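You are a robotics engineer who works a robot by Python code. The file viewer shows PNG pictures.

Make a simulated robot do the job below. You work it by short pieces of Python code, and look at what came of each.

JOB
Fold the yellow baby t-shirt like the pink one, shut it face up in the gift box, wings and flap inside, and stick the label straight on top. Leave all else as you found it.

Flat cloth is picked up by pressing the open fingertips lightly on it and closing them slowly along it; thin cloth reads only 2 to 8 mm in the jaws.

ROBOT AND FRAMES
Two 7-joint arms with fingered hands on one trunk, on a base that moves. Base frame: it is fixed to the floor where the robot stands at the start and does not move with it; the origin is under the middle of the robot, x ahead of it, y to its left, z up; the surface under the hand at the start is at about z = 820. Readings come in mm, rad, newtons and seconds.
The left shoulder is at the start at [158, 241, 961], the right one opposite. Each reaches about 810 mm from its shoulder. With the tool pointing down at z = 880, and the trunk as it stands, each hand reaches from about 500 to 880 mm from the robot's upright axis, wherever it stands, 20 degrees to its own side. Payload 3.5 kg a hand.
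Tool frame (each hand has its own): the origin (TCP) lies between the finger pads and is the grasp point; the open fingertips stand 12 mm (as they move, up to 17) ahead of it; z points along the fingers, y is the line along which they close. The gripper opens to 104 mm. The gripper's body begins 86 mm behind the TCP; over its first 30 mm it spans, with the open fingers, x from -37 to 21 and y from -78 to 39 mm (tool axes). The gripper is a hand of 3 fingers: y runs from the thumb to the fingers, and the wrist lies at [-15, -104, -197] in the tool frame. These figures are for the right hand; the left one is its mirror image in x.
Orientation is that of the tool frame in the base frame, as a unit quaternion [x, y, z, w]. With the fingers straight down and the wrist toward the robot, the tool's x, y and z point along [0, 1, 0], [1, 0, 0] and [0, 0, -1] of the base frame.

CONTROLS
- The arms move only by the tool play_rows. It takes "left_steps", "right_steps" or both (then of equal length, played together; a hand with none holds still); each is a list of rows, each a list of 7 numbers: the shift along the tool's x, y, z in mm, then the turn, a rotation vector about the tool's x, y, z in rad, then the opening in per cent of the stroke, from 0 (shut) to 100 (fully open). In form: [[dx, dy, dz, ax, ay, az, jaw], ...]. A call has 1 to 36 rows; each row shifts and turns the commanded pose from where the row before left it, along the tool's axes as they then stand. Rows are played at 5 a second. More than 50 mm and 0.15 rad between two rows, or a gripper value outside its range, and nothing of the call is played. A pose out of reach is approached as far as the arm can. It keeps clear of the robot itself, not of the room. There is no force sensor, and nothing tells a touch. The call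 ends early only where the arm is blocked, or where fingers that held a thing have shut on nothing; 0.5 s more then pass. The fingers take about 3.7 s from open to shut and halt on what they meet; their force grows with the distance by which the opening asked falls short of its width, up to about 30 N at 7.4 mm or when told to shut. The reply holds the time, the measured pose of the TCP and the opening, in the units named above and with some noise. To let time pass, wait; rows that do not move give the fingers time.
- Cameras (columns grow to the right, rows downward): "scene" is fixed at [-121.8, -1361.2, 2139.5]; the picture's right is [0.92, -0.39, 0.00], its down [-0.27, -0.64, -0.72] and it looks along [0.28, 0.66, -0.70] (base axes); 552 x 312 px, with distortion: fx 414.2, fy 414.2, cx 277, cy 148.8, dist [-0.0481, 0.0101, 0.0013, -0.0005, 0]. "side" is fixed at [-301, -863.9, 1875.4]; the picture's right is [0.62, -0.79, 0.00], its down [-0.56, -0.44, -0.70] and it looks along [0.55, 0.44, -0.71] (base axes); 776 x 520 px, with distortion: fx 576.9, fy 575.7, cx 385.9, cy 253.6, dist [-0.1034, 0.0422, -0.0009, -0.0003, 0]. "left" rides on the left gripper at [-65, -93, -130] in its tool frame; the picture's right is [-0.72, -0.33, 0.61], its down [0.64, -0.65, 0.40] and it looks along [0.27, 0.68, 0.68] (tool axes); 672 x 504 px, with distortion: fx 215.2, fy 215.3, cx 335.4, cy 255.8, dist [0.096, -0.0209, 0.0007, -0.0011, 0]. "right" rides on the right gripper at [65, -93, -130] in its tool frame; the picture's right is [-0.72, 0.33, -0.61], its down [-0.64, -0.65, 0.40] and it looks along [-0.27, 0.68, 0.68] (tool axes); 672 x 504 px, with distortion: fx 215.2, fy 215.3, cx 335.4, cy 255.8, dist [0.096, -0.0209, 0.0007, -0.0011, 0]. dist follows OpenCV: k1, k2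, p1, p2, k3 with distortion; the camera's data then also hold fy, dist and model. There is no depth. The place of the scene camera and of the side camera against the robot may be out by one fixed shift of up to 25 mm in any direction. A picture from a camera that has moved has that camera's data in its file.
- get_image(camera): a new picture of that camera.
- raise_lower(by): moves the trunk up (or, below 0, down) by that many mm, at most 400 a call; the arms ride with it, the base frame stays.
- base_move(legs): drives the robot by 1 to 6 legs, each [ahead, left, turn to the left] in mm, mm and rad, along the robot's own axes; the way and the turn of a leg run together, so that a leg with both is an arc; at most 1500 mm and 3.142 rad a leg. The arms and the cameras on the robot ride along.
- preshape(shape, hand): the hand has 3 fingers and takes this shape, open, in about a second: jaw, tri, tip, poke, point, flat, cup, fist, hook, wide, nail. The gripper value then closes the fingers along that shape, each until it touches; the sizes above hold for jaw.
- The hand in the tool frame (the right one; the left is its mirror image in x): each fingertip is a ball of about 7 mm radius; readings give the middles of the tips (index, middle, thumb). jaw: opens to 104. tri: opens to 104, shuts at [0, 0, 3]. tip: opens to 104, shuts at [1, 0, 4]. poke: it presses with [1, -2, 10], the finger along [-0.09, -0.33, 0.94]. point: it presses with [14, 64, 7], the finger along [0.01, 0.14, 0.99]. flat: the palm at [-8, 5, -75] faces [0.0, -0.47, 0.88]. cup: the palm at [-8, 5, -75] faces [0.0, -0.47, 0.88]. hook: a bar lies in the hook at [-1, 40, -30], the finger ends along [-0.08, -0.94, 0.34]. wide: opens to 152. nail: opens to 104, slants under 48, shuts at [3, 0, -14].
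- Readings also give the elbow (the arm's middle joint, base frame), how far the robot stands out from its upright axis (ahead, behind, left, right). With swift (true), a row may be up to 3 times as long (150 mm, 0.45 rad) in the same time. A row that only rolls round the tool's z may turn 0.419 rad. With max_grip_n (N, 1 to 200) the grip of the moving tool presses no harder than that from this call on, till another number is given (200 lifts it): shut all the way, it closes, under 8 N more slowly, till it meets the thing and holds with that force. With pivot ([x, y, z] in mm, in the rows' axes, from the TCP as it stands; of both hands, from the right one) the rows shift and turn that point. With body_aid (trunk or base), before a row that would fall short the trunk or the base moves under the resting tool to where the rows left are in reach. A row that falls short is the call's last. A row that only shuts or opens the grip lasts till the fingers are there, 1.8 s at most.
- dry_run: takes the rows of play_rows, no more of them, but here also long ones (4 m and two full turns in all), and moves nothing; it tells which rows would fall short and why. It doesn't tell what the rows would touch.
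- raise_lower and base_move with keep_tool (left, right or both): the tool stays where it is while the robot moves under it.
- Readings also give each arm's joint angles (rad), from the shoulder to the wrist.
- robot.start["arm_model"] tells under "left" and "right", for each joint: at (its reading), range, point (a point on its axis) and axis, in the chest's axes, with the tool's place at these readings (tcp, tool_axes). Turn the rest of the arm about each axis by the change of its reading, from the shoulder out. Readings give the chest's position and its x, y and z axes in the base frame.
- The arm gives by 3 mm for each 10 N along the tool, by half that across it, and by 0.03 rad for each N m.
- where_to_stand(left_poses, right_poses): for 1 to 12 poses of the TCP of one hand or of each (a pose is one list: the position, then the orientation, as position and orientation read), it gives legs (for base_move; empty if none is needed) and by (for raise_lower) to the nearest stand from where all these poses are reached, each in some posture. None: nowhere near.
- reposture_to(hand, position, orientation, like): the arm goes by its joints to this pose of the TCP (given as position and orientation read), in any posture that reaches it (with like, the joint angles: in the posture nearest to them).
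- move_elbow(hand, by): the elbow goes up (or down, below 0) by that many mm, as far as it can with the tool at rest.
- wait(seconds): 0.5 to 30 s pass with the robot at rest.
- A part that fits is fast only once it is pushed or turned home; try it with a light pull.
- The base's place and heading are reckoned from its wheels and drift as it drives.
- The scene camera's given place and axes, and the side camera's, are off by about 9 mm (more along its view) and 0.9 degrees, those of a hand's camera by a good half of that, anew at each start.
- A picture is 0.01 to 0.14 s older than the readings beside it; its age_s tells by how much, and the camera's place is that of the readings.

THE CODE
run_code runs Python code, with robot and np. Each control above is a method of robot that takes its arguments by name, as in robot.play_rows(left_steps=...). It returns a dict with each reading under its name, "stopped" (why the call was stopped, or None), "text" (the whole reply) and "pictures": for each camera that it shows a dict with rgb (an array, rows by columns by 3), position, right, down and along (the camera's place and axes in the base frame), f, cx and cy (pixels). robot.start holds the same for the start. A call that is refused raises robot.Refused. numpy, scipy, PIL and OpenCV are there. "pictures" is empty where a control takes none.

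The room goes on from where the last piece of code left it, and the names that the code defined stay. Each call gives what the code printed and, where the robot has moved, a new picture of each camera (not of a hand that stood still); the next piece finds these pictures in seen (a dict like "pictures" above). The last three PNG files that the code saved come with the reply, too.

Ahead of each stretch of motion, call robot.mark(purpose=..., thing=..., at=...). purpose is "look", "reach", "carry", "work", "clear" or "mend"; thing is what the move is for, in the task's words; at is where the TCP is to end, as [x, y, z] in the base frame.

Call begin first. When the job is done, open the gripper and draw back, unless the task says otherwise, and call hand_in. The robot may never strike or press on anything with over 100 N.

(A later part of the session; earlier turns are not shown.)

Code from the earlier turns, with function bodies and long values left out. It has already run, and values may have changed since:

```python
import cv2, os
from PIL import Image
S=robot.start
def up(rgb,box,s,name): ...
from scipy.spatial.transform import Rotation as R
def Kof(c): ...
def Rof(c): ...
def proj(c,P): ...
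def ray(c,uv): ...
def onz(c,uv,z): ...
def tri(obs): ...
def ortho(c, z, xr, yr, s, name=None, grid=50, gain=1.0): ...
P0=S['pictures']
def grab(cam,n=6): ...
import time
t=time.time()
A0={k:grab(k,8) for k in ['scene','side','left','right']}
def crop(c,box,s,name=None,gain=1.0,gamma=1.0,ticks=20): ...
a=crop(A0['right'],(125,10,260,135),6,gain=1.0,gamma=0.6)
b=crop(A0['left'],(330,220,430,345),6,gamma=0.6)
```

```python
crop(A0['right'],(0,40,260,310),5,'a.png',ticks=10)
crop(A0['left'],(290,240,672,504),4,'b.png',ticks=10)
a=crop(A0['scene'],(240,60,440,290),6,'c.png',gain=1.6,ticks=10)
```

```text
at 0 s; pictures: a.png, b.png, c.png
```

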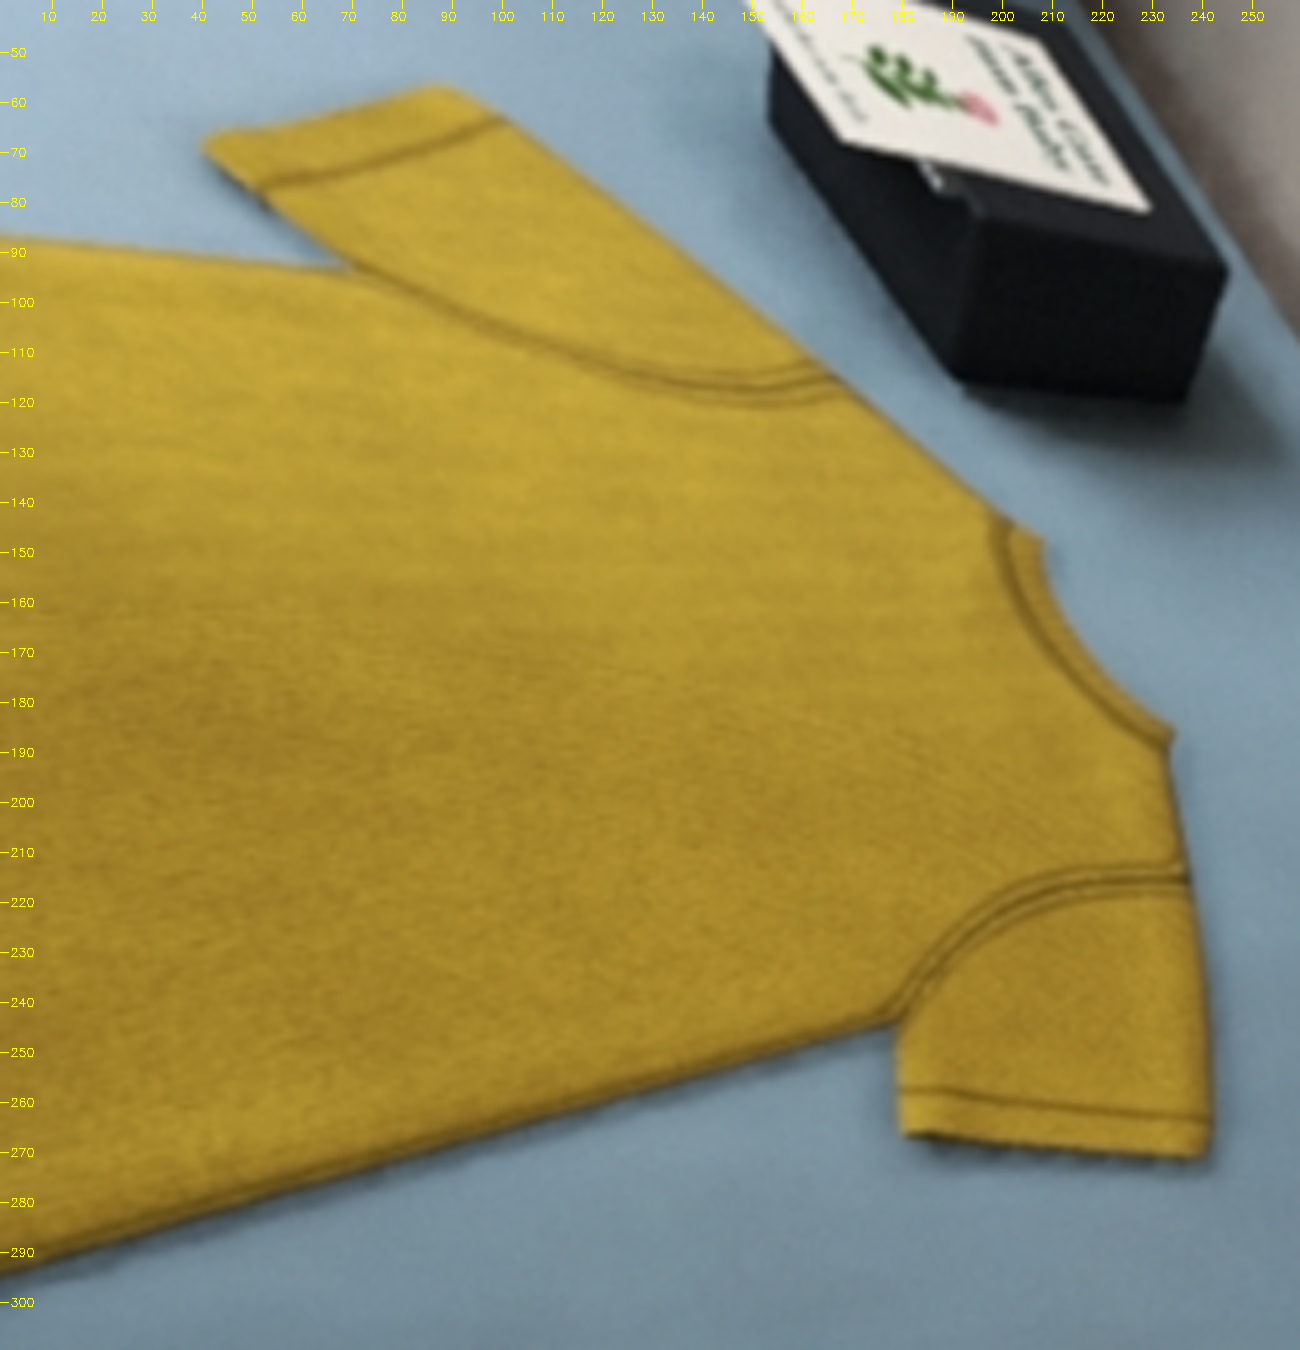

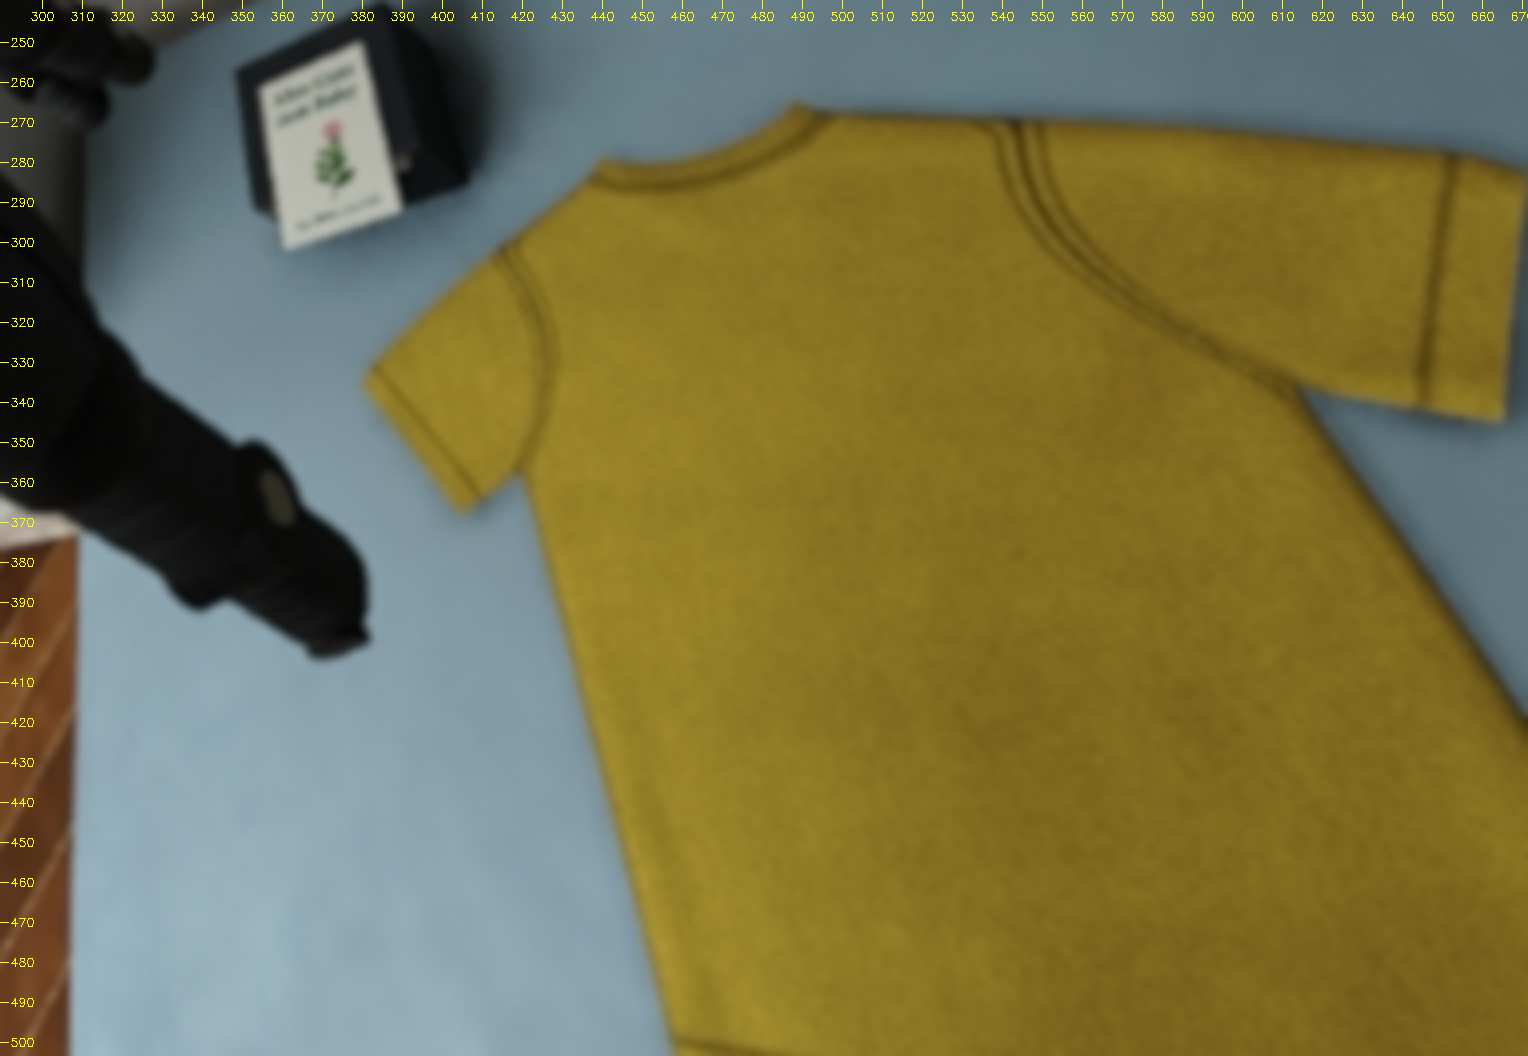

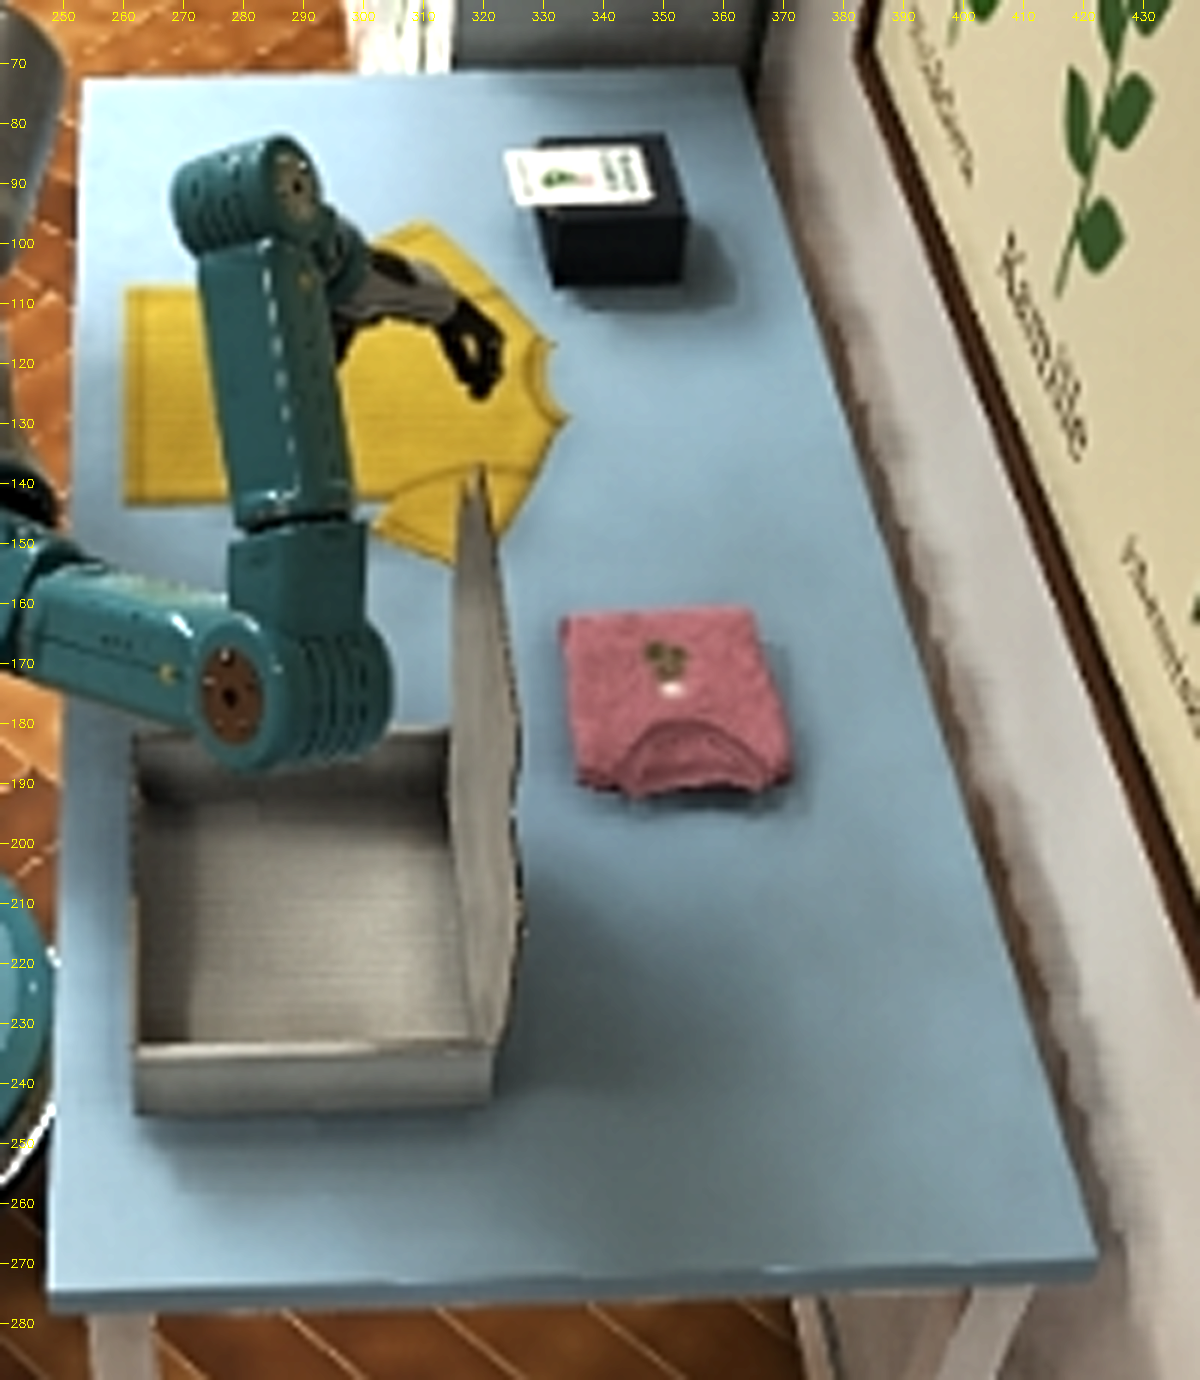

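```python
crop(A0['side'],(225,10,445,280),5,'a.png',ticks=10,gain=1.5)
crop(A0['side'],(380,330,670,520),5,'b.png',ticks=10,gain=1.5)
crop(A0['right'],(160,330,560,504),4,'c.png',ticks=10,gain=1.5)
```

```text
at 0 s; pictures: a.png, b.png, c.png
```

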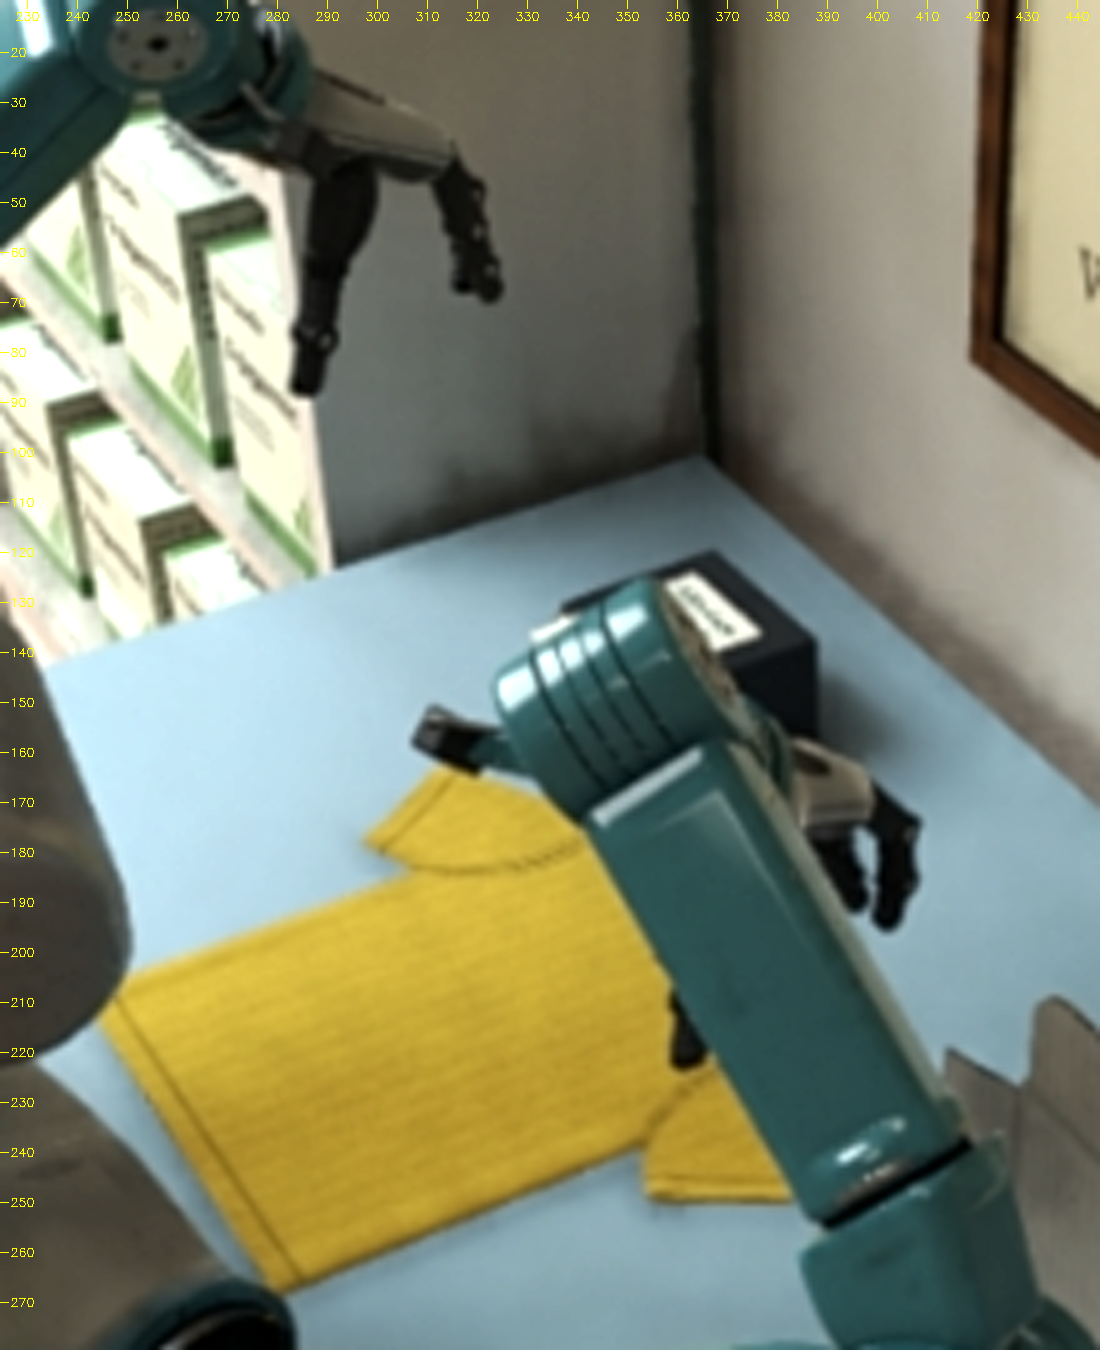

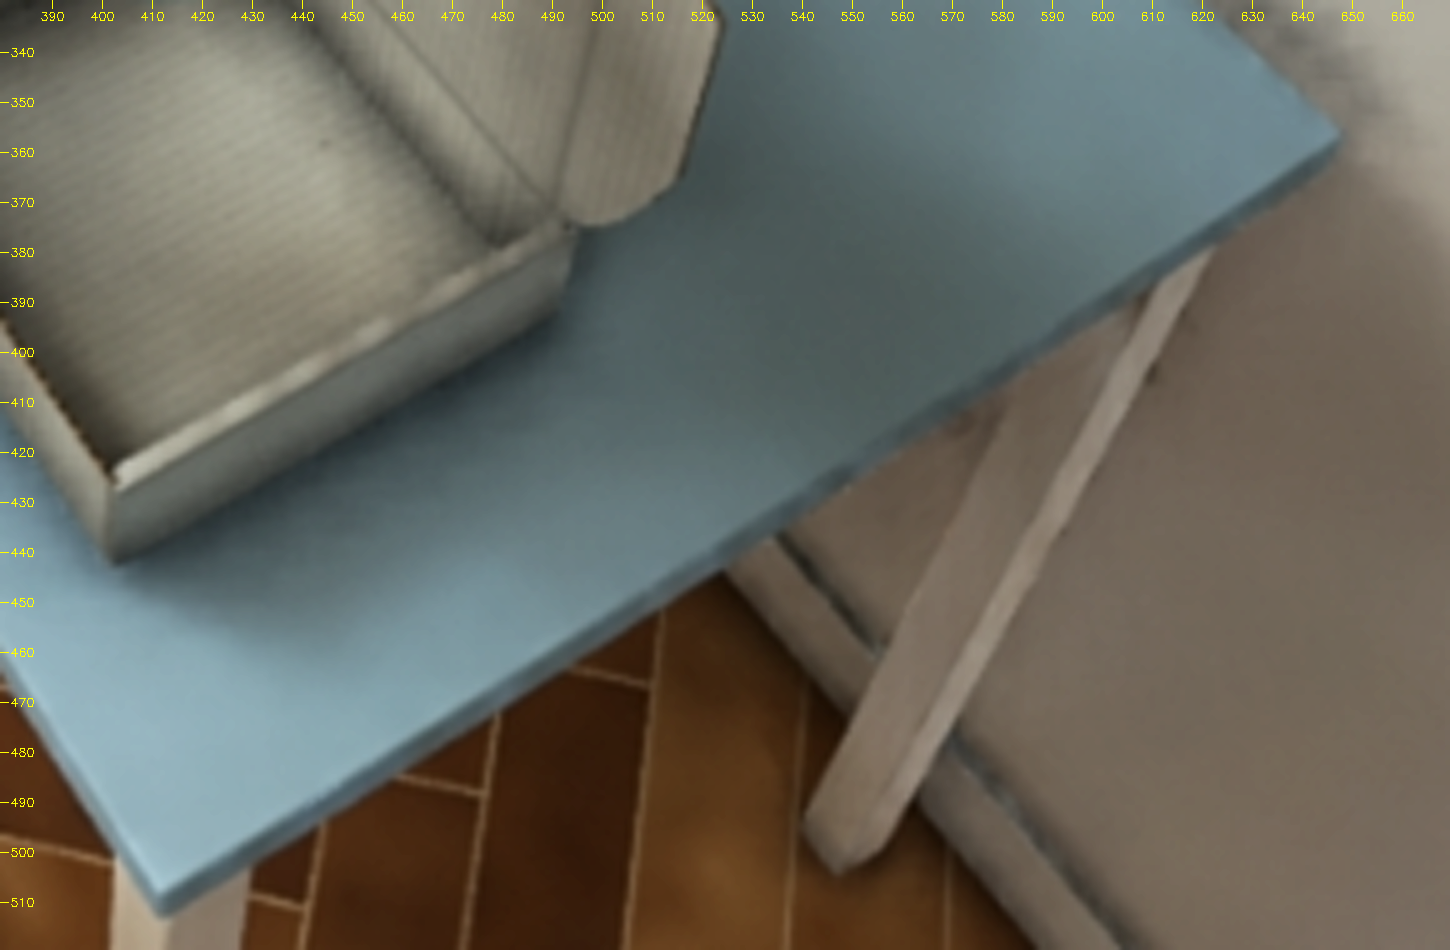

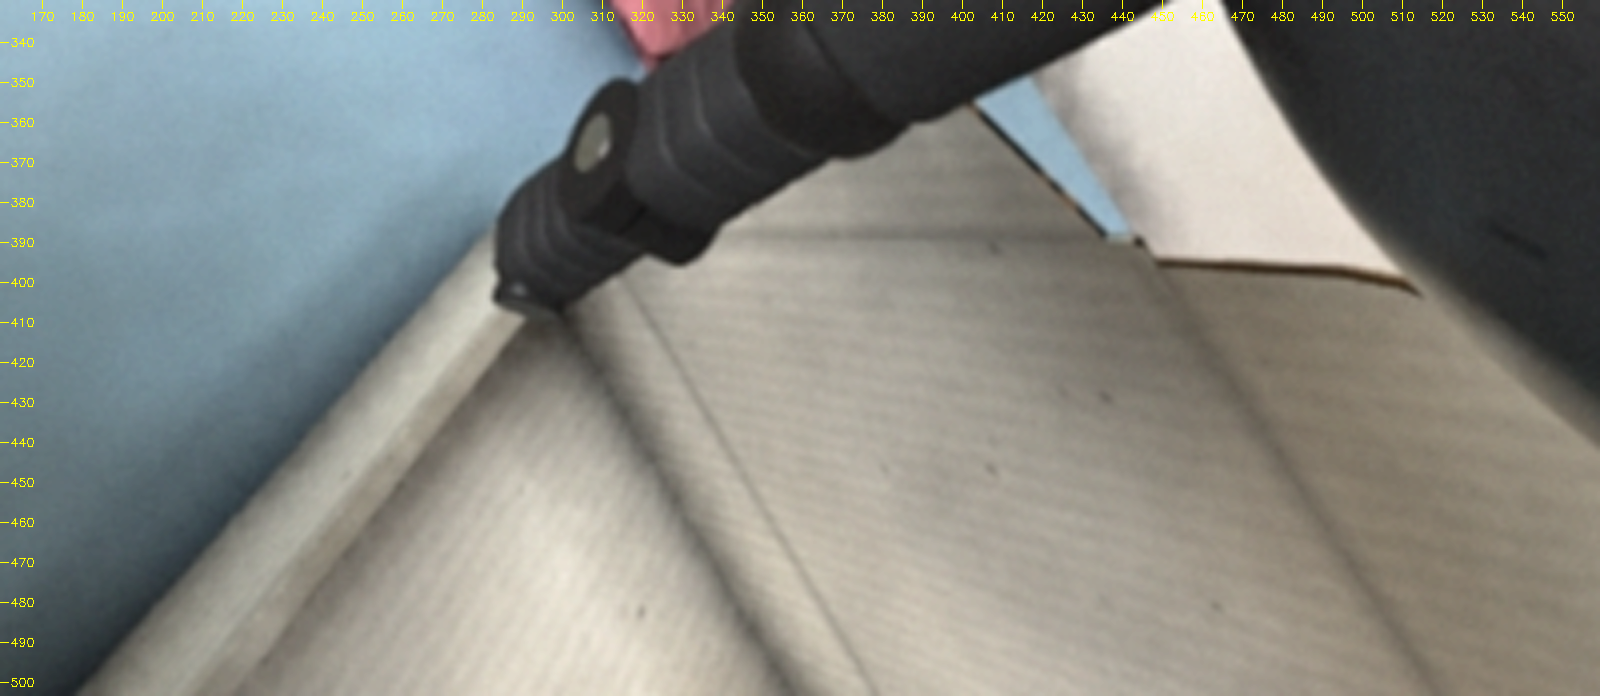

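```python
from scipy.optimize import least_squares
def toolpose(r,h): return np.array(r[h+'_position'],float), R.from_quat(r[h+'_orientation']).as_matrix()
OBS=[] # (camname, camdict, point, uv)
def add(camname,c,d):
    for k,v in d.items(): OBS.append((camname,{kk:vv for kk,vv in c.items() if kk!='rgb'},k,np.array(v,float)))
add('right',A0['right'],dict(sLb=(39.9,68.7),sLt=(87.5,56.3),aL=(70.9,93.5),cL=(208.3,147.5),cR=(234.3,185.9),sRt=(240.9,270.9),sRb=(179.9,266.5),aR=(178.9,243.1),mR=(237.5,215.5),mL=(166.5,115.1),
  lFL=(139.2,26.2),lFR=(167.5,67.8),lBR=(230.2,82.2),lBL=(207.3,47.5),dtBR=(245,92.8),dtBL=(212.3,43.8),dbFR=(191.2,115.5),dbBR=(236.5,120),dbFL=(153.3,63.2),tBL=(199.8,16.2),flower=(326.2,294.5),lidTL=(444.5,389.5),poster=(306.5,35.5)))
add('left',A0['left'],dict(sLb=(405.3,368),sLt=(380,335.5),aL=(420,357.8),cL=(439.5,279),cR=(488.3,265),sRb=(665.8,345.3),aR=(614,336),mR=(543.5,269.8),mL=(415.8,301),
  lFL=(360.8,302.3),lFR=(390.8,292.5),lBR=(380.3,249.2),lBL=(353.7,261.2),dtBR=(385,239.7),dtBL=(348.3,257.5),dbFR=(406.7,285.3),dbFL=(353.2,292),poster=(342,180)))
add('scene',A0['scene'],dict(tFL=(253.3,72.5),tBL=(362.5,70.8),tFR=(247.7,275),tBR=(422.5,269),hL=(260.3,107.5),hR=(260.2,143.5),sLt=(310.3,96.3),cL=(332,117),cR=(334.7,129),sRb=(301.3,147.5),
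  lFL=(323.3,84.2),lFR=(325.5,94),lBR=(348.3,93.2),lBL=(346.2,83.8),dtBL=(350.3,81.7),dtBR=(354.3,95.7),dbFR=(331.7,107.3),dbBR=(353.2,107),flower=(351.7,174.3),
  btFR=(262,234.5),bbFR=(262,245.3),bbBR=(321.2,242.8),btBR=(321.8,234),btFL=(261.8,182)))
add('side',A0['side'],dict(tBL=(364.9,100.5),sLb=(297.1,177.7),aL=(308.1,184.3),aR=(353.5,237.5),sRb=(353.9,249.1),hR=(280.1,267.9),lBL=(363.1,124.1),lBR=(377.1,135.9),lFL=(330.5,136.3),dtBL=(367.3,119.5),dtBR=(388.1,137.7),
  Lth0=(285.9,86.1),Lix0=(322.3,67.3),Lmi0=(317.3,65.9),Rth0=(361.7,220.5),Rmi0=(401.9,192.9),Rix0=(395.7,189.1),poster=(418.7,81.5),
  tFR=(411.5,509.5),tBR=(647.5,355.9),bbFR=(402.5,442.3),btFR=(402.5,426.9),btBR=(494.9,375.9),bbBR=(491.5,391.5),btFL=(337.1,332.9),lidTL=(429.1,227.5)))
KNOWN={}
for h,H in (('left','L'),('right','R')):
    p,M=toolpose(S,h)
    for n,t in zip(('ix','mi','th'),S[h+'_fingertips']): KNOWN[H+n+'0']=p+M@np.array(t)
ZP={k:0 for k in 'tFL tBL tFR tBR dbFR dbBR dbFL bbFR bbBR'.split()}
ZP.update({k:4 for k in 'sLb sLt aL cL cR sRt sRb aR mR mL hL hR'.split()})
CAMS=['left','right','scene','side']
CORR={k:np.zeros(6) for k in CAMS}
def corr(c,x):
    c=dict(c); M=Rof(c); 
    c['position']=np.array(c['position'])+x[:3]@M
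    M2=R.from_rotvec(x[3:]).as_matrix()@M
    c['right'],c['down'],c['along']=M2
    return c
def bundle(verbose=True):
    global PTS,ZT
    names=sorted({o[2] for o in OBS}-set(KNOWN))
    init=[]
    for n in names:
        ob=[(corr(o[1],CORR[o[0]]),o[3]) for o in OBS if o[2]==n]
        init.append(tri(ob)[0] if len(ob)>1 and n not in ZP else onz(ob[0][0],ob[0][1],820))
    x0=np.concatenate([np.concatenate([CORR[k] for k in CAMS]),[820],np.ravel(init)])
    def res(x,rep=False):
        cr={k:x[6*i:6*i+6] for i,k in enumerate(CAMS)}; zt=x[24]
        P=dict(zip(names,x[25:].reshape(-1,3))); P.update(KNOWN)
        out=[]
        for cn,c,n,uv in OBS:
            e=(proj(corr(c,cr[cn]),P[n])[0]-uv)
            if rep and np.linalg.norm(e)>1.2: print('  res',cn,n,e.round(1))
            out+=list(e/0.6)
        for k in CAMS:
            sp,sr=(3.5,0.006) if k in('left','right') else (16,0.011)
            out+=list(cr[k][:3]/sp)+list(cr[k][3:]/sr)
        for n in names:
            if n in ZP: out.append((P[n][2]-zt-ZP[n])/1.5)
        out.append((zt-820)/3)
        return np.array(out)
    s=least_squares(res,x0,x_scale='jac',loss='soft_l1')
    x=s.x; res(x,verbose)
    for i,k in enumerate(CAMS): CORR[k]=x[6*i:6*i+6]
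    ZT=x[24]; PTS=dict(zip(names,x[25:].reshape(-1,3)))
    print('zt',ZT.round(1),{k:np.r_[v[:3].round(1),np.degrees(v[3:]).round(2)].tolist() for k,v in CORR.items()})
bundle()
d=PTS['tFL']-PTS['tFR']; print('table angle',np.degrees(np.arctan2(d[0],d[1])))
TH=-np.arctan2(d[0],d[1])
U=np.array([np.cos(TH),np.sin(TH),0]);V=np.array([-np.sin(TH),np.cos(TH),0]);Z=np.array([0,0,1.])
TM=np.array([U,V,Z]) # base->table
def T(p): return np.array(p,float)@TM.T
def B(p): return np.array(p,float)@TM
for k,v in PTS.items(): print(k,v.round(1),T(v).round(1))
```

```text
res right dbFL [  1.2 -11.7]
  res left mL [-0.4  1.2]
  res left dbFL [1.3 3.3]
zt 819.9 {'left': [1.6, -3.1, -3.2, -0.22, -0.27, -0.04], 'right': [-4.9, -0.0, 3.6, -0.71, -0.08, 0.29], 'scene': [-8.3, 18.9, -16.5, -0.03, 0.83, 0.15], 'side': [7.5, 6.4, 11.2, 0.23, 0.07, -0.56]}
table angle 20.897388247833476
aL [593.4 117.8 823.4] [512.4 321.7 823.4]
aR [ 498.1 -132.9  824.4] [512.7  53.5 824.4]
bbBR [ 326.  -650.7  820.2] [ 536.7 -491.6  820.2]
bbFR [ 123.7 -572.9  820.1] [ 319.9 -491.1  820.1]
btBR [ 321.2 -652.1  886.8] [ 532.7 -494.7  886.8]
btFL [ 212.7 -334.1  883.7] [ 317.9 -236.2  883.7]
btFR [ 121.7 -573.7  888.8] [ 318.3 -492.6  888.8]
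cL [702.6 -17.8 822.9] [662.8 234.  822.9]
cR [ 669.4 -103.9  823. ] [662.4 141.7 823. ]
dbBR [841.2  15.5 819.8] [780.3 314.5 819.8]
dbFL [811.7 188.  818.7] [691.2 465.2 818.7]
dbFR [739.6  50.  820.4] [673.1 310.5 820.4]
dtBL [874.1 123.7 893.7] [772.4 427.3 893.7]
dtBR [838.   16.  891.1] [777.2 313.9 891.1]
flower [ 593.9 -399.7  832.6] [ 697.4 -161.5  832.6]
hL [399.8 187.7 823.9] [306.5 318.  823.9]
hR [307.  -58.4 823.8] [307.6  55.  823.8]
lBL [847.6 115.2 894.4] [750.7 410.  894.4]
lBR [818.3  39.6 896.2] [750.3 328.8 896.2]
lFL [735.9 151.  894.9] [633.6 403.6 894.9]
lFR [708.7  78.4 894.7] [634.1 326.  894.7]
lidTL [ 410.1 -420.4 1090.5] [ 533.1 -246.4 1090.5]
mL [690.5  57.4 824.6] [624.6 300.  824.6]
mR [ 612.  -152.9  824. ] [626.3  75.4 824. ]
poster [ 963.6   -2.8 1025.4] [ 901.2  341.1 1025.4]
sLb [592.  157.7 824.9] [496.8 358.5 824.9]
sLt [673.1 175.4 823.8] [566.3 403.9 823.8]
sRb [ 468.8 -160.5  824.2] [495.3  17.3 824.2]
sRt [ 521.2 -229.4  823.9] [568.8 -28.4 823.9]
tBL [1054.   282.3  819.9] [883.9 639.7 819.9]
tBR [ 609.1 -881.8  819.8] [ 883.6 -606.5  819.8]
tFL [476.7 505.5 819.9] [265.  642.3 819.9]
tFR [  30.1 -664.2  819.6] [ 265.  -609.7  819.6]
at 0 s; pictures: none, as the robot has not moved
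```

```python
OBS=[o for o in OBS if o[2]!='dbFL']
bundle()
def CT(c,name):
    # corrected camera expressed in the table frame
    c=corr(c,CORR[name])
    for k in ('position','right','down','along'): c[k]=T(c[k])
    return c
a=ortho(CT(A0['right'],'right'),836,(590,810),(-300,-30),3,grid=20,gain=1.3)
b=ortho(CT(A0['scene'],'scene'),836,(590,810),(-300,-30),3,grid=20,gain=1.5)
Image.fromarray(np.hstack([a,b])).save('a.png')
for n,pr,ps in [('c1',(323.5,254),(364.3,160.7)),('c0',(284.3,281),(333,162)),('c3',(322.5,343),(336,188))]:
    print(n,tri([(CT(A0['right'],'right'),pr),(CT(A0['scene'],'scene'),ps)]))
ortho(CT(A0['scene'],'scene'),0,(-1200,900),(-1200,1200),0.5,'b.png',grid=100,gain=1.3)
```

```text
res left sLt [-0.   1.2]
  res left mL [-0.3  1.2]
zt 819.6 {'left': [2.3, -2.7, -3.8, -0.25, -0.22, -0.06], 'right': [-4.7, -0.5, 2.9, -0.6, -0.08, 0.36], 'scene': [-6.7, 17.6, -18.3, 0.02, 0.89, 0.1], 'side': [7.5, 4.5, 9.7, 0.33, 0.08, -0.58]}
c1 (array([766. , -80.2, 828.6]), array([0.8, 0.8]))
c0 (array([626.6, -86.1, 831.8]), array([0.4, 0.4]))
c3 (array([ 622.8, -231.9,  829.2]), array([0.9, 0.9]))
at 0 s; pictures: a.png, b.png
```

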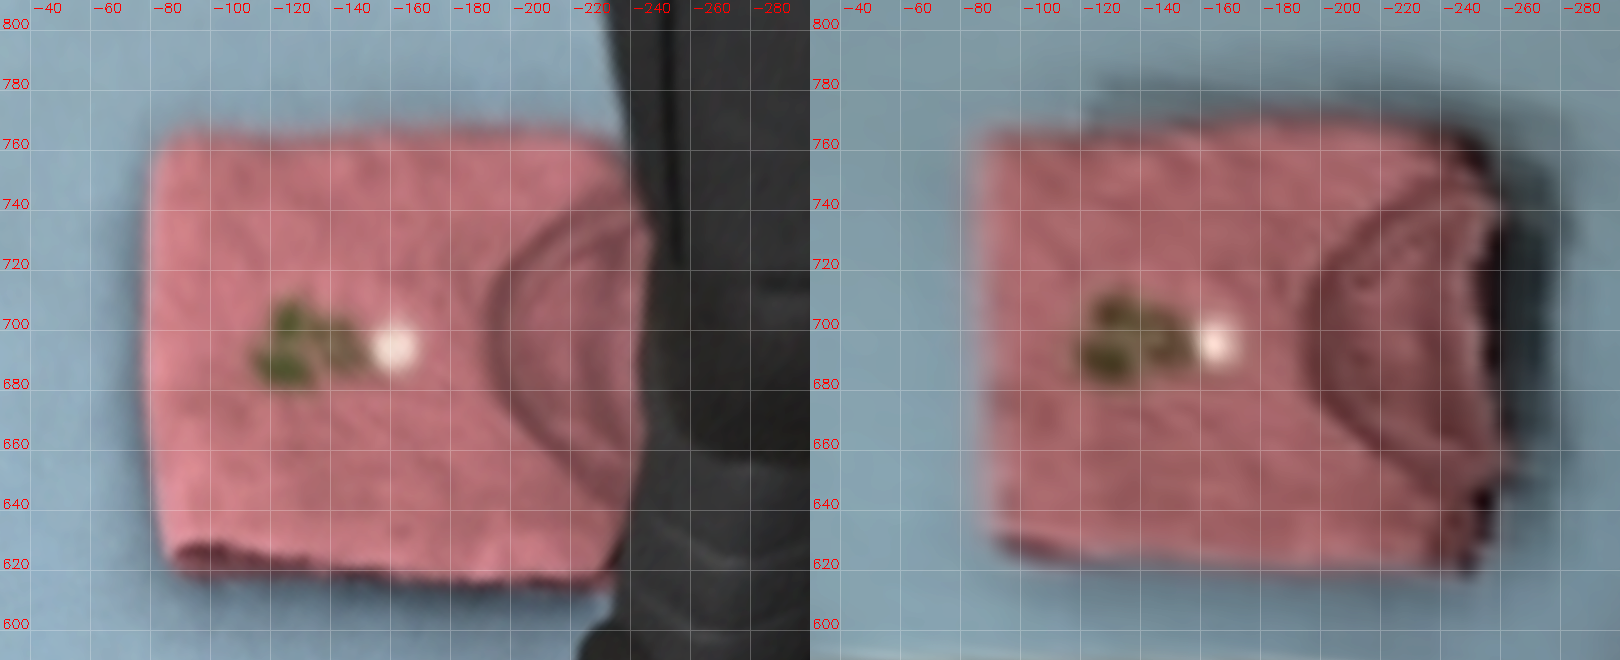

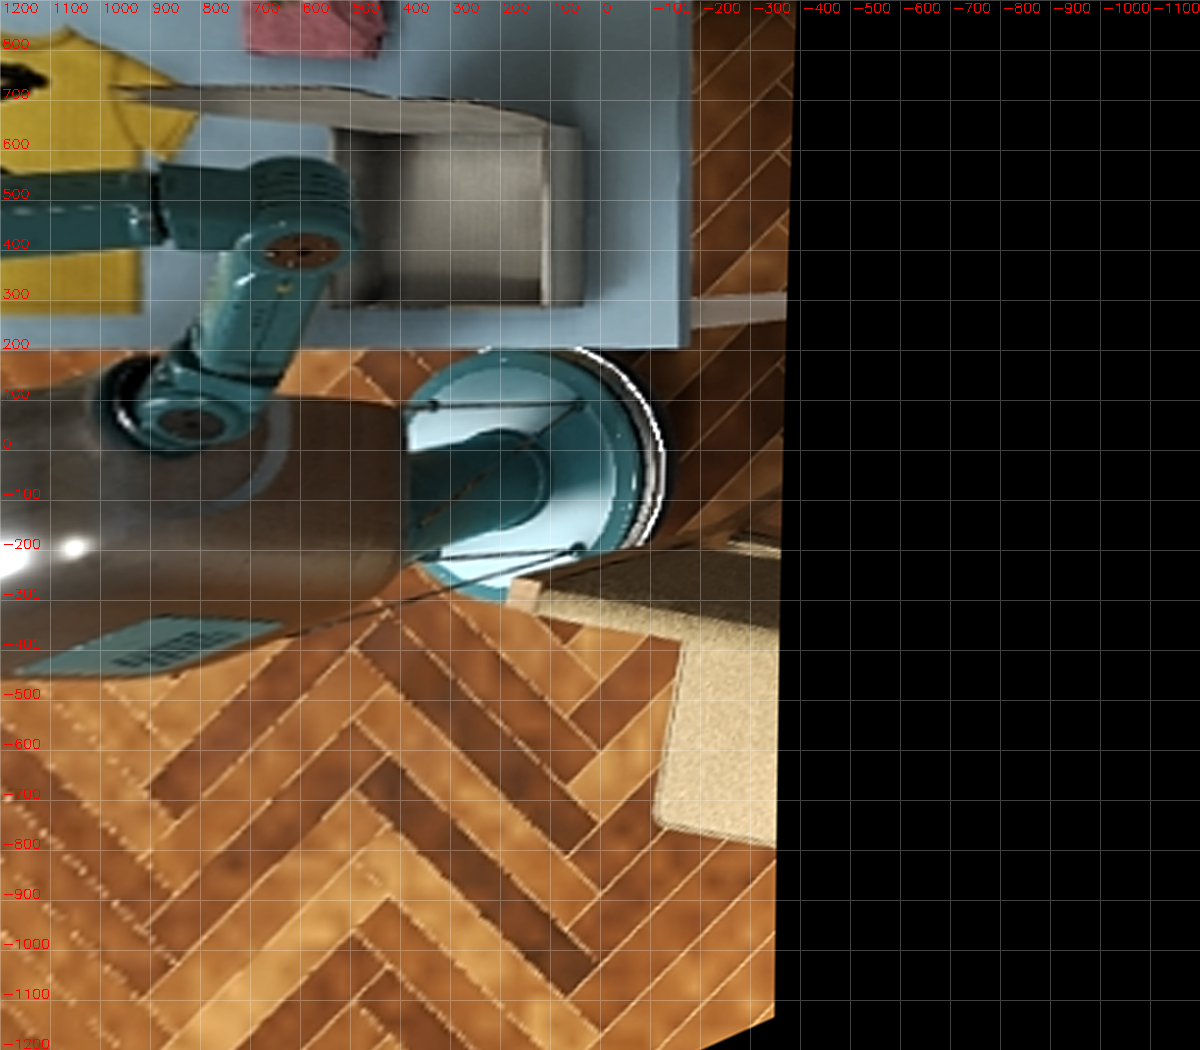

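```python
for k,v in PTS.items():
    if k[0] in 'bchsl': print(k,T(v).round(1),end='; ')
print()
print('chair',tri([(CT(A0['scene'],'scene'),(171,229)),(CT(A0['side'],'side'),(230,503))]))
AM=S['arm_model']
def rotm(a,t):
    K=np.array([[0,-a[2],a[1]],[a[2],0,-a[0]],[-a[1],a[0],0]]); return np.eye(3)+np.sin(t)*K+(1-np.cos(t))*K@K
class Arm:
    def __init__(s,h):
        m=AM[h]; s.q0=np.array(m['at']); s.rng=np.array(m['range']); s.p=np.array(m['point']); a=np.array(m['axis']); s.a=a/np.linalg.norm(a,axis=1,keepdims=True)
        s.tcp=np.array(m['tcp']); s.M=R.from_matrix(np.array(m['tool_axes']).T).as_matrix()
    def fk(s,q):
        Rm=np.eye(3);t=np.zeros(3);P=[];A=[]
        for i in range(7):
            P.append(Rm@s.p[i]+t);A.append(Rm@s.a[i])
            Ri=rotm(s.a[i],q[i]-s.q0[i]); t=Rm@(s.p[i]-Ri@s.p[i])+t; Rm=Rm@Ri
        return Rm@s.tcp+t,Rm@s.M,np.array(P),np.array(A)
    def ik(s,p,M,q,it=60,center=0.0):
        q=np.array(q,float); mid=s.rng.mean(1); half=(s.rng[:,1]-s.rng[:,0])/2
        for k in range(it):
            t,Rm,P,A=s.fk(q)
            e=np.r_[(p-t)/300,R.from_matrix(M@Rm.T).as_rotvec()]
            J=np.vstack([np.cross(A,t-P).T/300,A.T])
            Ji=J.T@np.linalg.inv(J@J.T+1e-3*np.eye(6))
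            dq=Ji@e
            if center and k<it-8:
                x=(q-mid)/half; dq+=(np.eye(7)-Ji@J)@(-center*x**5)
            elif np.linalg.norm(e)<1e-4: break
            n=np.abs(dq).max()
            if n>0.3: dq*=0.3/n
            q=np.clip(q+dq,s.rng[:,0],s.rng[:,1])
        t,Rm,P,A=s.fk(q)
        return q,np.linalg.norm(p-t)+300*R.from_matrix(M@Rm.T).magnitude(),P
ARM={h:Arm(h) for h in('left','right')}
def ori(yaw,tilt=(0,0,0)):
    # tool axes in table frame: fingers down, tool y at 'yaw' deg from +u (towards +v), then rotated by tilt (deg rotvec, table frame)
    y=np.array([np.cos(np.radians(yaw)),np.sin(np.radians(yaw)),0]); z=np.array([0,0,-1.]); x=np.cross(y,z)
    return R.from_rotvec(np.radians(tilt)).as_matrix()@np.array([x,y,z]).T
def chest(u,v,z,pitch=0,yaw=0):
    M=R.from_euler('ZY',[yaw,pitch],degrees=True).as_matrix(); return np.array([u,v,z],float),M
def margin(h,q): r=ARM[h].rng; return np.minimum(q-r[:,0],r[:,1]-q)
def solve(h,ch,p,M,q=None):
    best=None
    for q0 in ([q] if q is not None else [ARM['right'].q0*(1 if h=='right' else 1),[1.2,0.8,-0.6,1.5,1.0,-1.0,0.5],[1,0.5,0,1.5,0,0,0]]):
        qq,e,P=ARM[h].ik(ch[1].T@(np.array(p)-ch[0]),ch[1].T@M,q0,center=0.5)
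        sc=margin(h,qq).min()-e
        if best is None or sc>best[0]: best=(sc,qq,e,P@ch[1].T+ch[0])
    return best[1:]
tests=[('left',(560,385,826),ori(-90)),('left',(560,130,835),ori(-90)),('left',(560,130,835),ori(-90,(35,0,0))),('left',(560,385,826),ori(0)),('left',(560,130,835),ori(0)),
       ('right',(325,305,826),ori(90)),('right',(325,205,835),ori(90,(35,0,0))),('right',(325,305,826),ori(0)),('left',(630,245,826),ori(0)),('left',(320,245,846),ori(0)),('left',(320,245,846),ori(-90))]
for cu,cz,pit in [(0,1200,0),(0,1300,0),(60,1250,0),(60,1350,0),(100,1300,23),(140,1400,23)]:
    ch=chest(cu,188,cz,pit)
    print(cu,cz,pit,[ (round(float(margin(h,q).min()),2) if e<2 else 'X%d'%e) for h,p,M in tests for q,e,P in [solve(h,ch,p,M)]])
```

```text
bbBR [ 536.5 -492.2  819.9]; bbFR [ 319.5 -491.5  819.8]; btBR [ 532.6 -495.1  886.6]; btFL [ 317.5 -236.3  883.4]; btFR [ 318.  -492.9  888.6]; cL [662.5 233.7 822.5]; cR [662.1 141.4 822.7]; hL [306.  317.8 823.6]; hR [307.1  54.9 823.6]; lBL [751.  410.3 893.2]; lBR [750.4 328.9 895.4]; lFL [633.6 403.9 893.9]; lFR [634. 326. 894.]; lidTL [ 533.  -246.8 1091.1]; sLb [496.4 358.3 824.5]; sLt [566.  403.7 823.3]; sRb [494.8  17.  823.9]; sRt [568.4 -28.8 823.6]; 
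chair (array([  -8.2, -469.6,  903.9]), array([0.6, 0.6]))
0 1200 0 ['X3', 'X35', 'X98', 0.95, 0.29, 0.55, 0.78, 0.25, 0.44, 0.26, 0.51]
0 1300 0 ['X47', 'X85', 'X150', 0.87, 'X12', 0.47, 0.92, 0.25, 'X19', 0.52, 0.75]
60 1250 0 [0.86, 0.29, 'X57', 0.88, 0.36, 0.56, 0.74, 0.23, 0.57, 0.25, 0.41]
60 1350 0 ['X16', 'X48', 'X101', 0.92, 0.18, 0.49, 0.91, 0.24, 0.32, 0.57, 0.72]
100 1300 23 [0.99, 0.38, 'X84', 0.84, 0.37, 0.56, 0.8, 0.22, 0.6, 0.32, 0.42]
140 1400 23 [0.73, 0.14, 'X125', 0.98, 0.28, 0.5, 0.9, 0.22, 0.49, 0.65, 0.68]
at 0 s; pictures: none, as the robot has not moved
```

```python
robot.mark(purpose='reach',thing='yellow baby t-shirt',at=B([560,385,826]).round().tolist())
r=robot.raise_lower(by=290,keep_tool='both')
print(r['text'])
```

```text
time_s: 4.7
left_position: [568.7, 56.7, 1195.3]
left_orientation: [0.706, 0.708, 0.0, -0.001]
left_gripper_width: 103.7
left_shape: jaw
left_fingertips: [[-6.4, 58.8, 2.4], [11.2, 59.1, 3.7], [0.1, -59.8, 1.8]]
left_joint angles: [2.049, 0.335, -1.669, 1.485, 1.34, -1.374, 1.187]
left_elbow: [326.0, 313.0, 1365.0]
right_position: [412.2, -296.6, 1083.6]
right_orientation: [0.707, 0.707, -0.001, 0.0]
right_gripper_width: 103.7
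right_shape: jaw
right_fingertips: [[6.0, 58.3, 2.6], [-10.8, 59.2, 4.0], [-0.1, -59.6, 2.0]]
right_joint angles: [1.955, 1.379, -1.784, 2.391, 1.1, -1.255, 1.094]
right_elbow: [135.0, -531.0, 1275.0]
trunk travel left (down, up): [-353.0, 401.0]
robot x, y, heading: [-2.6, 0.9, 0.001]
stands out: [640.0, 240.0, 380.0, 600.0]
chest position: [31.9, -0.0, 1257.9]
chest axes: [[0.996, 0.0, -0.0893], [0.0, 1.0, 0.0], [0.0893, 0.0, 0.996]]
at 5 s; pictures: scene, side
```

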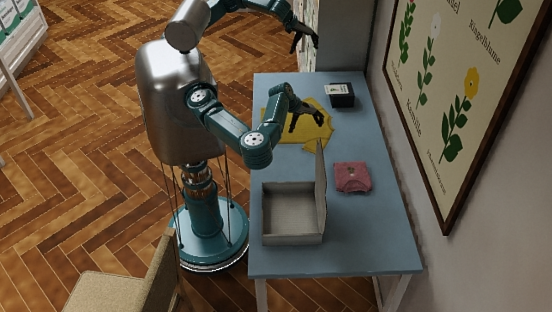

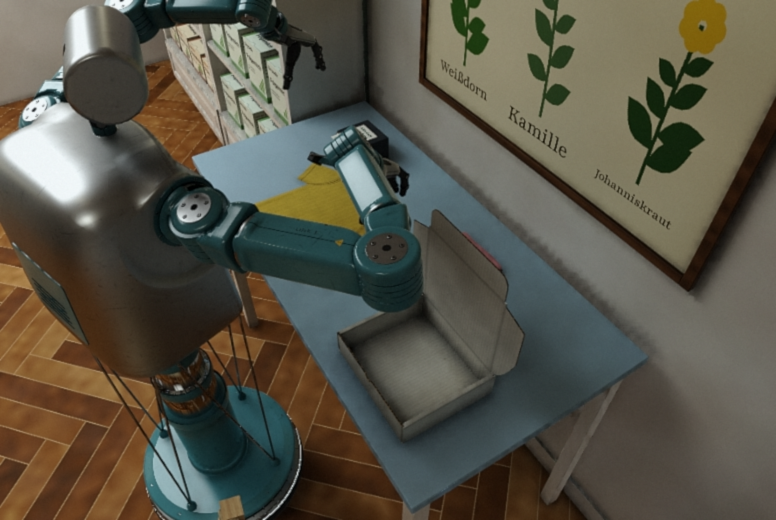

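```python
ST=r
def leg_to(u,v,hd=0.0):
    x,y,h=ST['robot x, y, heading']; tgt=B([u,v,0])[:2]; th=TH+np.radians(hd)-h
    d=tgt-np.array([x,y]); a=-(h+th/2); d=np.array([[np.cos(a),-np.sin(a)],[np.sin(a),np.cos(a)]])@d
    if abs(th)>1e-3: d*=(th/2)/np.sin(th/2)
    return [float(d[0]),float(d[1]),float(th)]
def status(r=None):
    r=r or ST
    x,y,h=r['robot x, y, heading']
    print('t',r['time_s'],'stopped',r['stopped'],'base',T([x,y,0])[:2].round(1),round(np.degrees(h-TH),1),'chest',T(r['chest position']).round(0))
    for h in('left','right'):
        p,M=toolpose(r,h); M=TM@M
        print(' ',h,T(p).round(1),'y',M[:,1].round(2),'z',M[:,2].round(2),'w',r[h+'_gripper_width'],'tips',r[h+'_fingertips'],'q',np.round(r[h+'_joint angles'],2),'elb',T(r[h+'_elbow']).round(0))
lg=leg_to(35,186); print(lg)
ST=robot.base_move(legs=[lg]); status()
```

```text
[71.35684423448492, 177.10464932493602, -0.3657282299922629]
t 6.5 stopped None base [ 35. 180.] 0.5 chest [  69.  184. 1258.]
  left [ 604.6  247.4 1196. ] y [ 1.    0.01 -0.  ] z [-0. -0. -1.] w 103.7 tips [[-6.4, 58.8, 2.4], [11.2, 59.1, 3.7], [0.1, -59.8, 1.8]] q [ 2.05  0.34 -1.67  1.48  1.34 -1.38  1.18] elb [ 357.  499. 1365.]
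  right [ 452.3 -107.9 1084.3] y [ 1.    0.01 -0.  ] z [-0. -0. -1.] w 103.7 tips [[6.0, 58.3, 2.6], [-10.8, 59.2, 4.0], [-0.1, -59.6, 2.0]] q [ 1.96  1.38 -1.78  2.39  1.1  -1.26  1.09] elb [ 177. -347. 1275.]
at 7 s; pictures: scene, right, left, side
```

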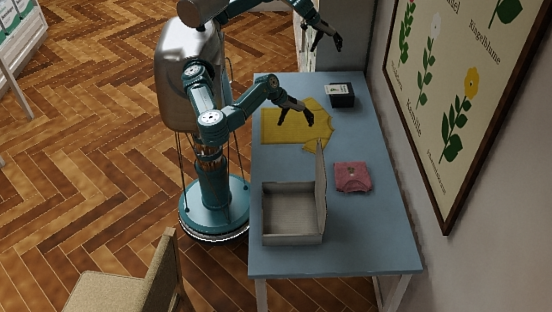

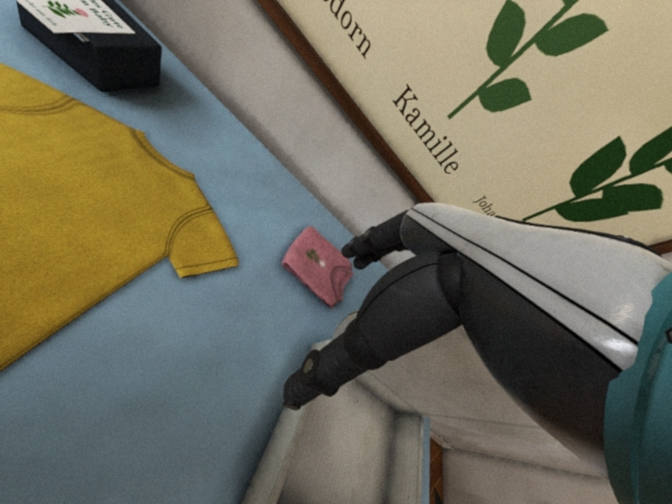

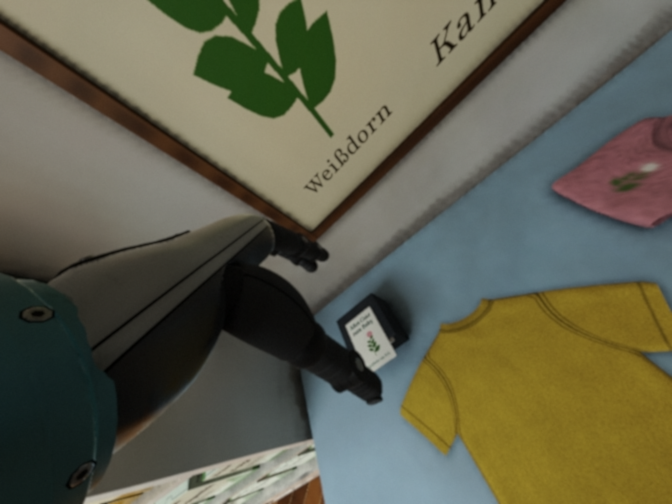

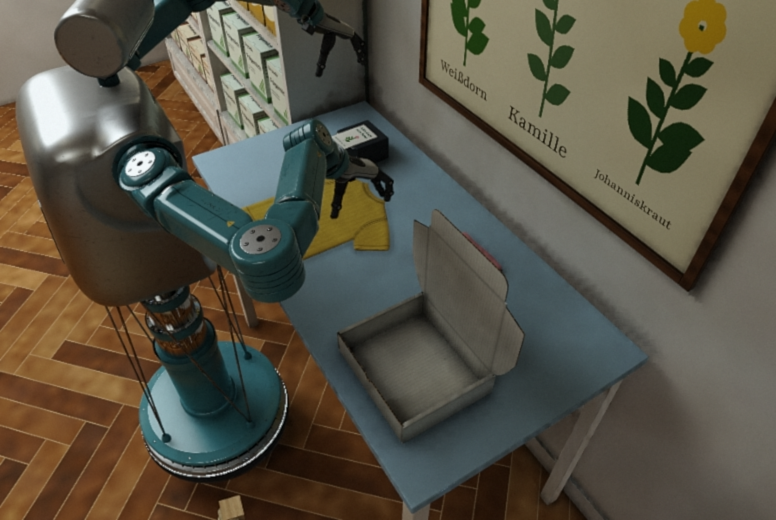

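```python
A1={k:grab(k,5) for k in ['scene','side','left','right']}
crop(A1['side'],(325,195,535,455),5,'a.png',gain=1.8,ticks=10)
a=crop(A1['scene'],(250,125,345,255),7,gain=1.8,ticks=10)
b=crop(A1['right'],(220,290,500,504),4.25,gain=1.8,ticks=20)
Image.fromarray(np.hstack([a[:900],b[:900]])).save('b.png')
a=ortho(CT(A1['right'],'right'),823,(280,800),(-60,440),1.7,grid=50,gain=1.2)
b=ortho(CT(A1['left'],'left'),823,(280,800),(-60,440),1.7,grid=50,gain=1.2)
Image.fromarray(np.hstack([a,b])).save('c.png')
```

```text
at 7 s; pictures: a.png, b.png, c.png
```

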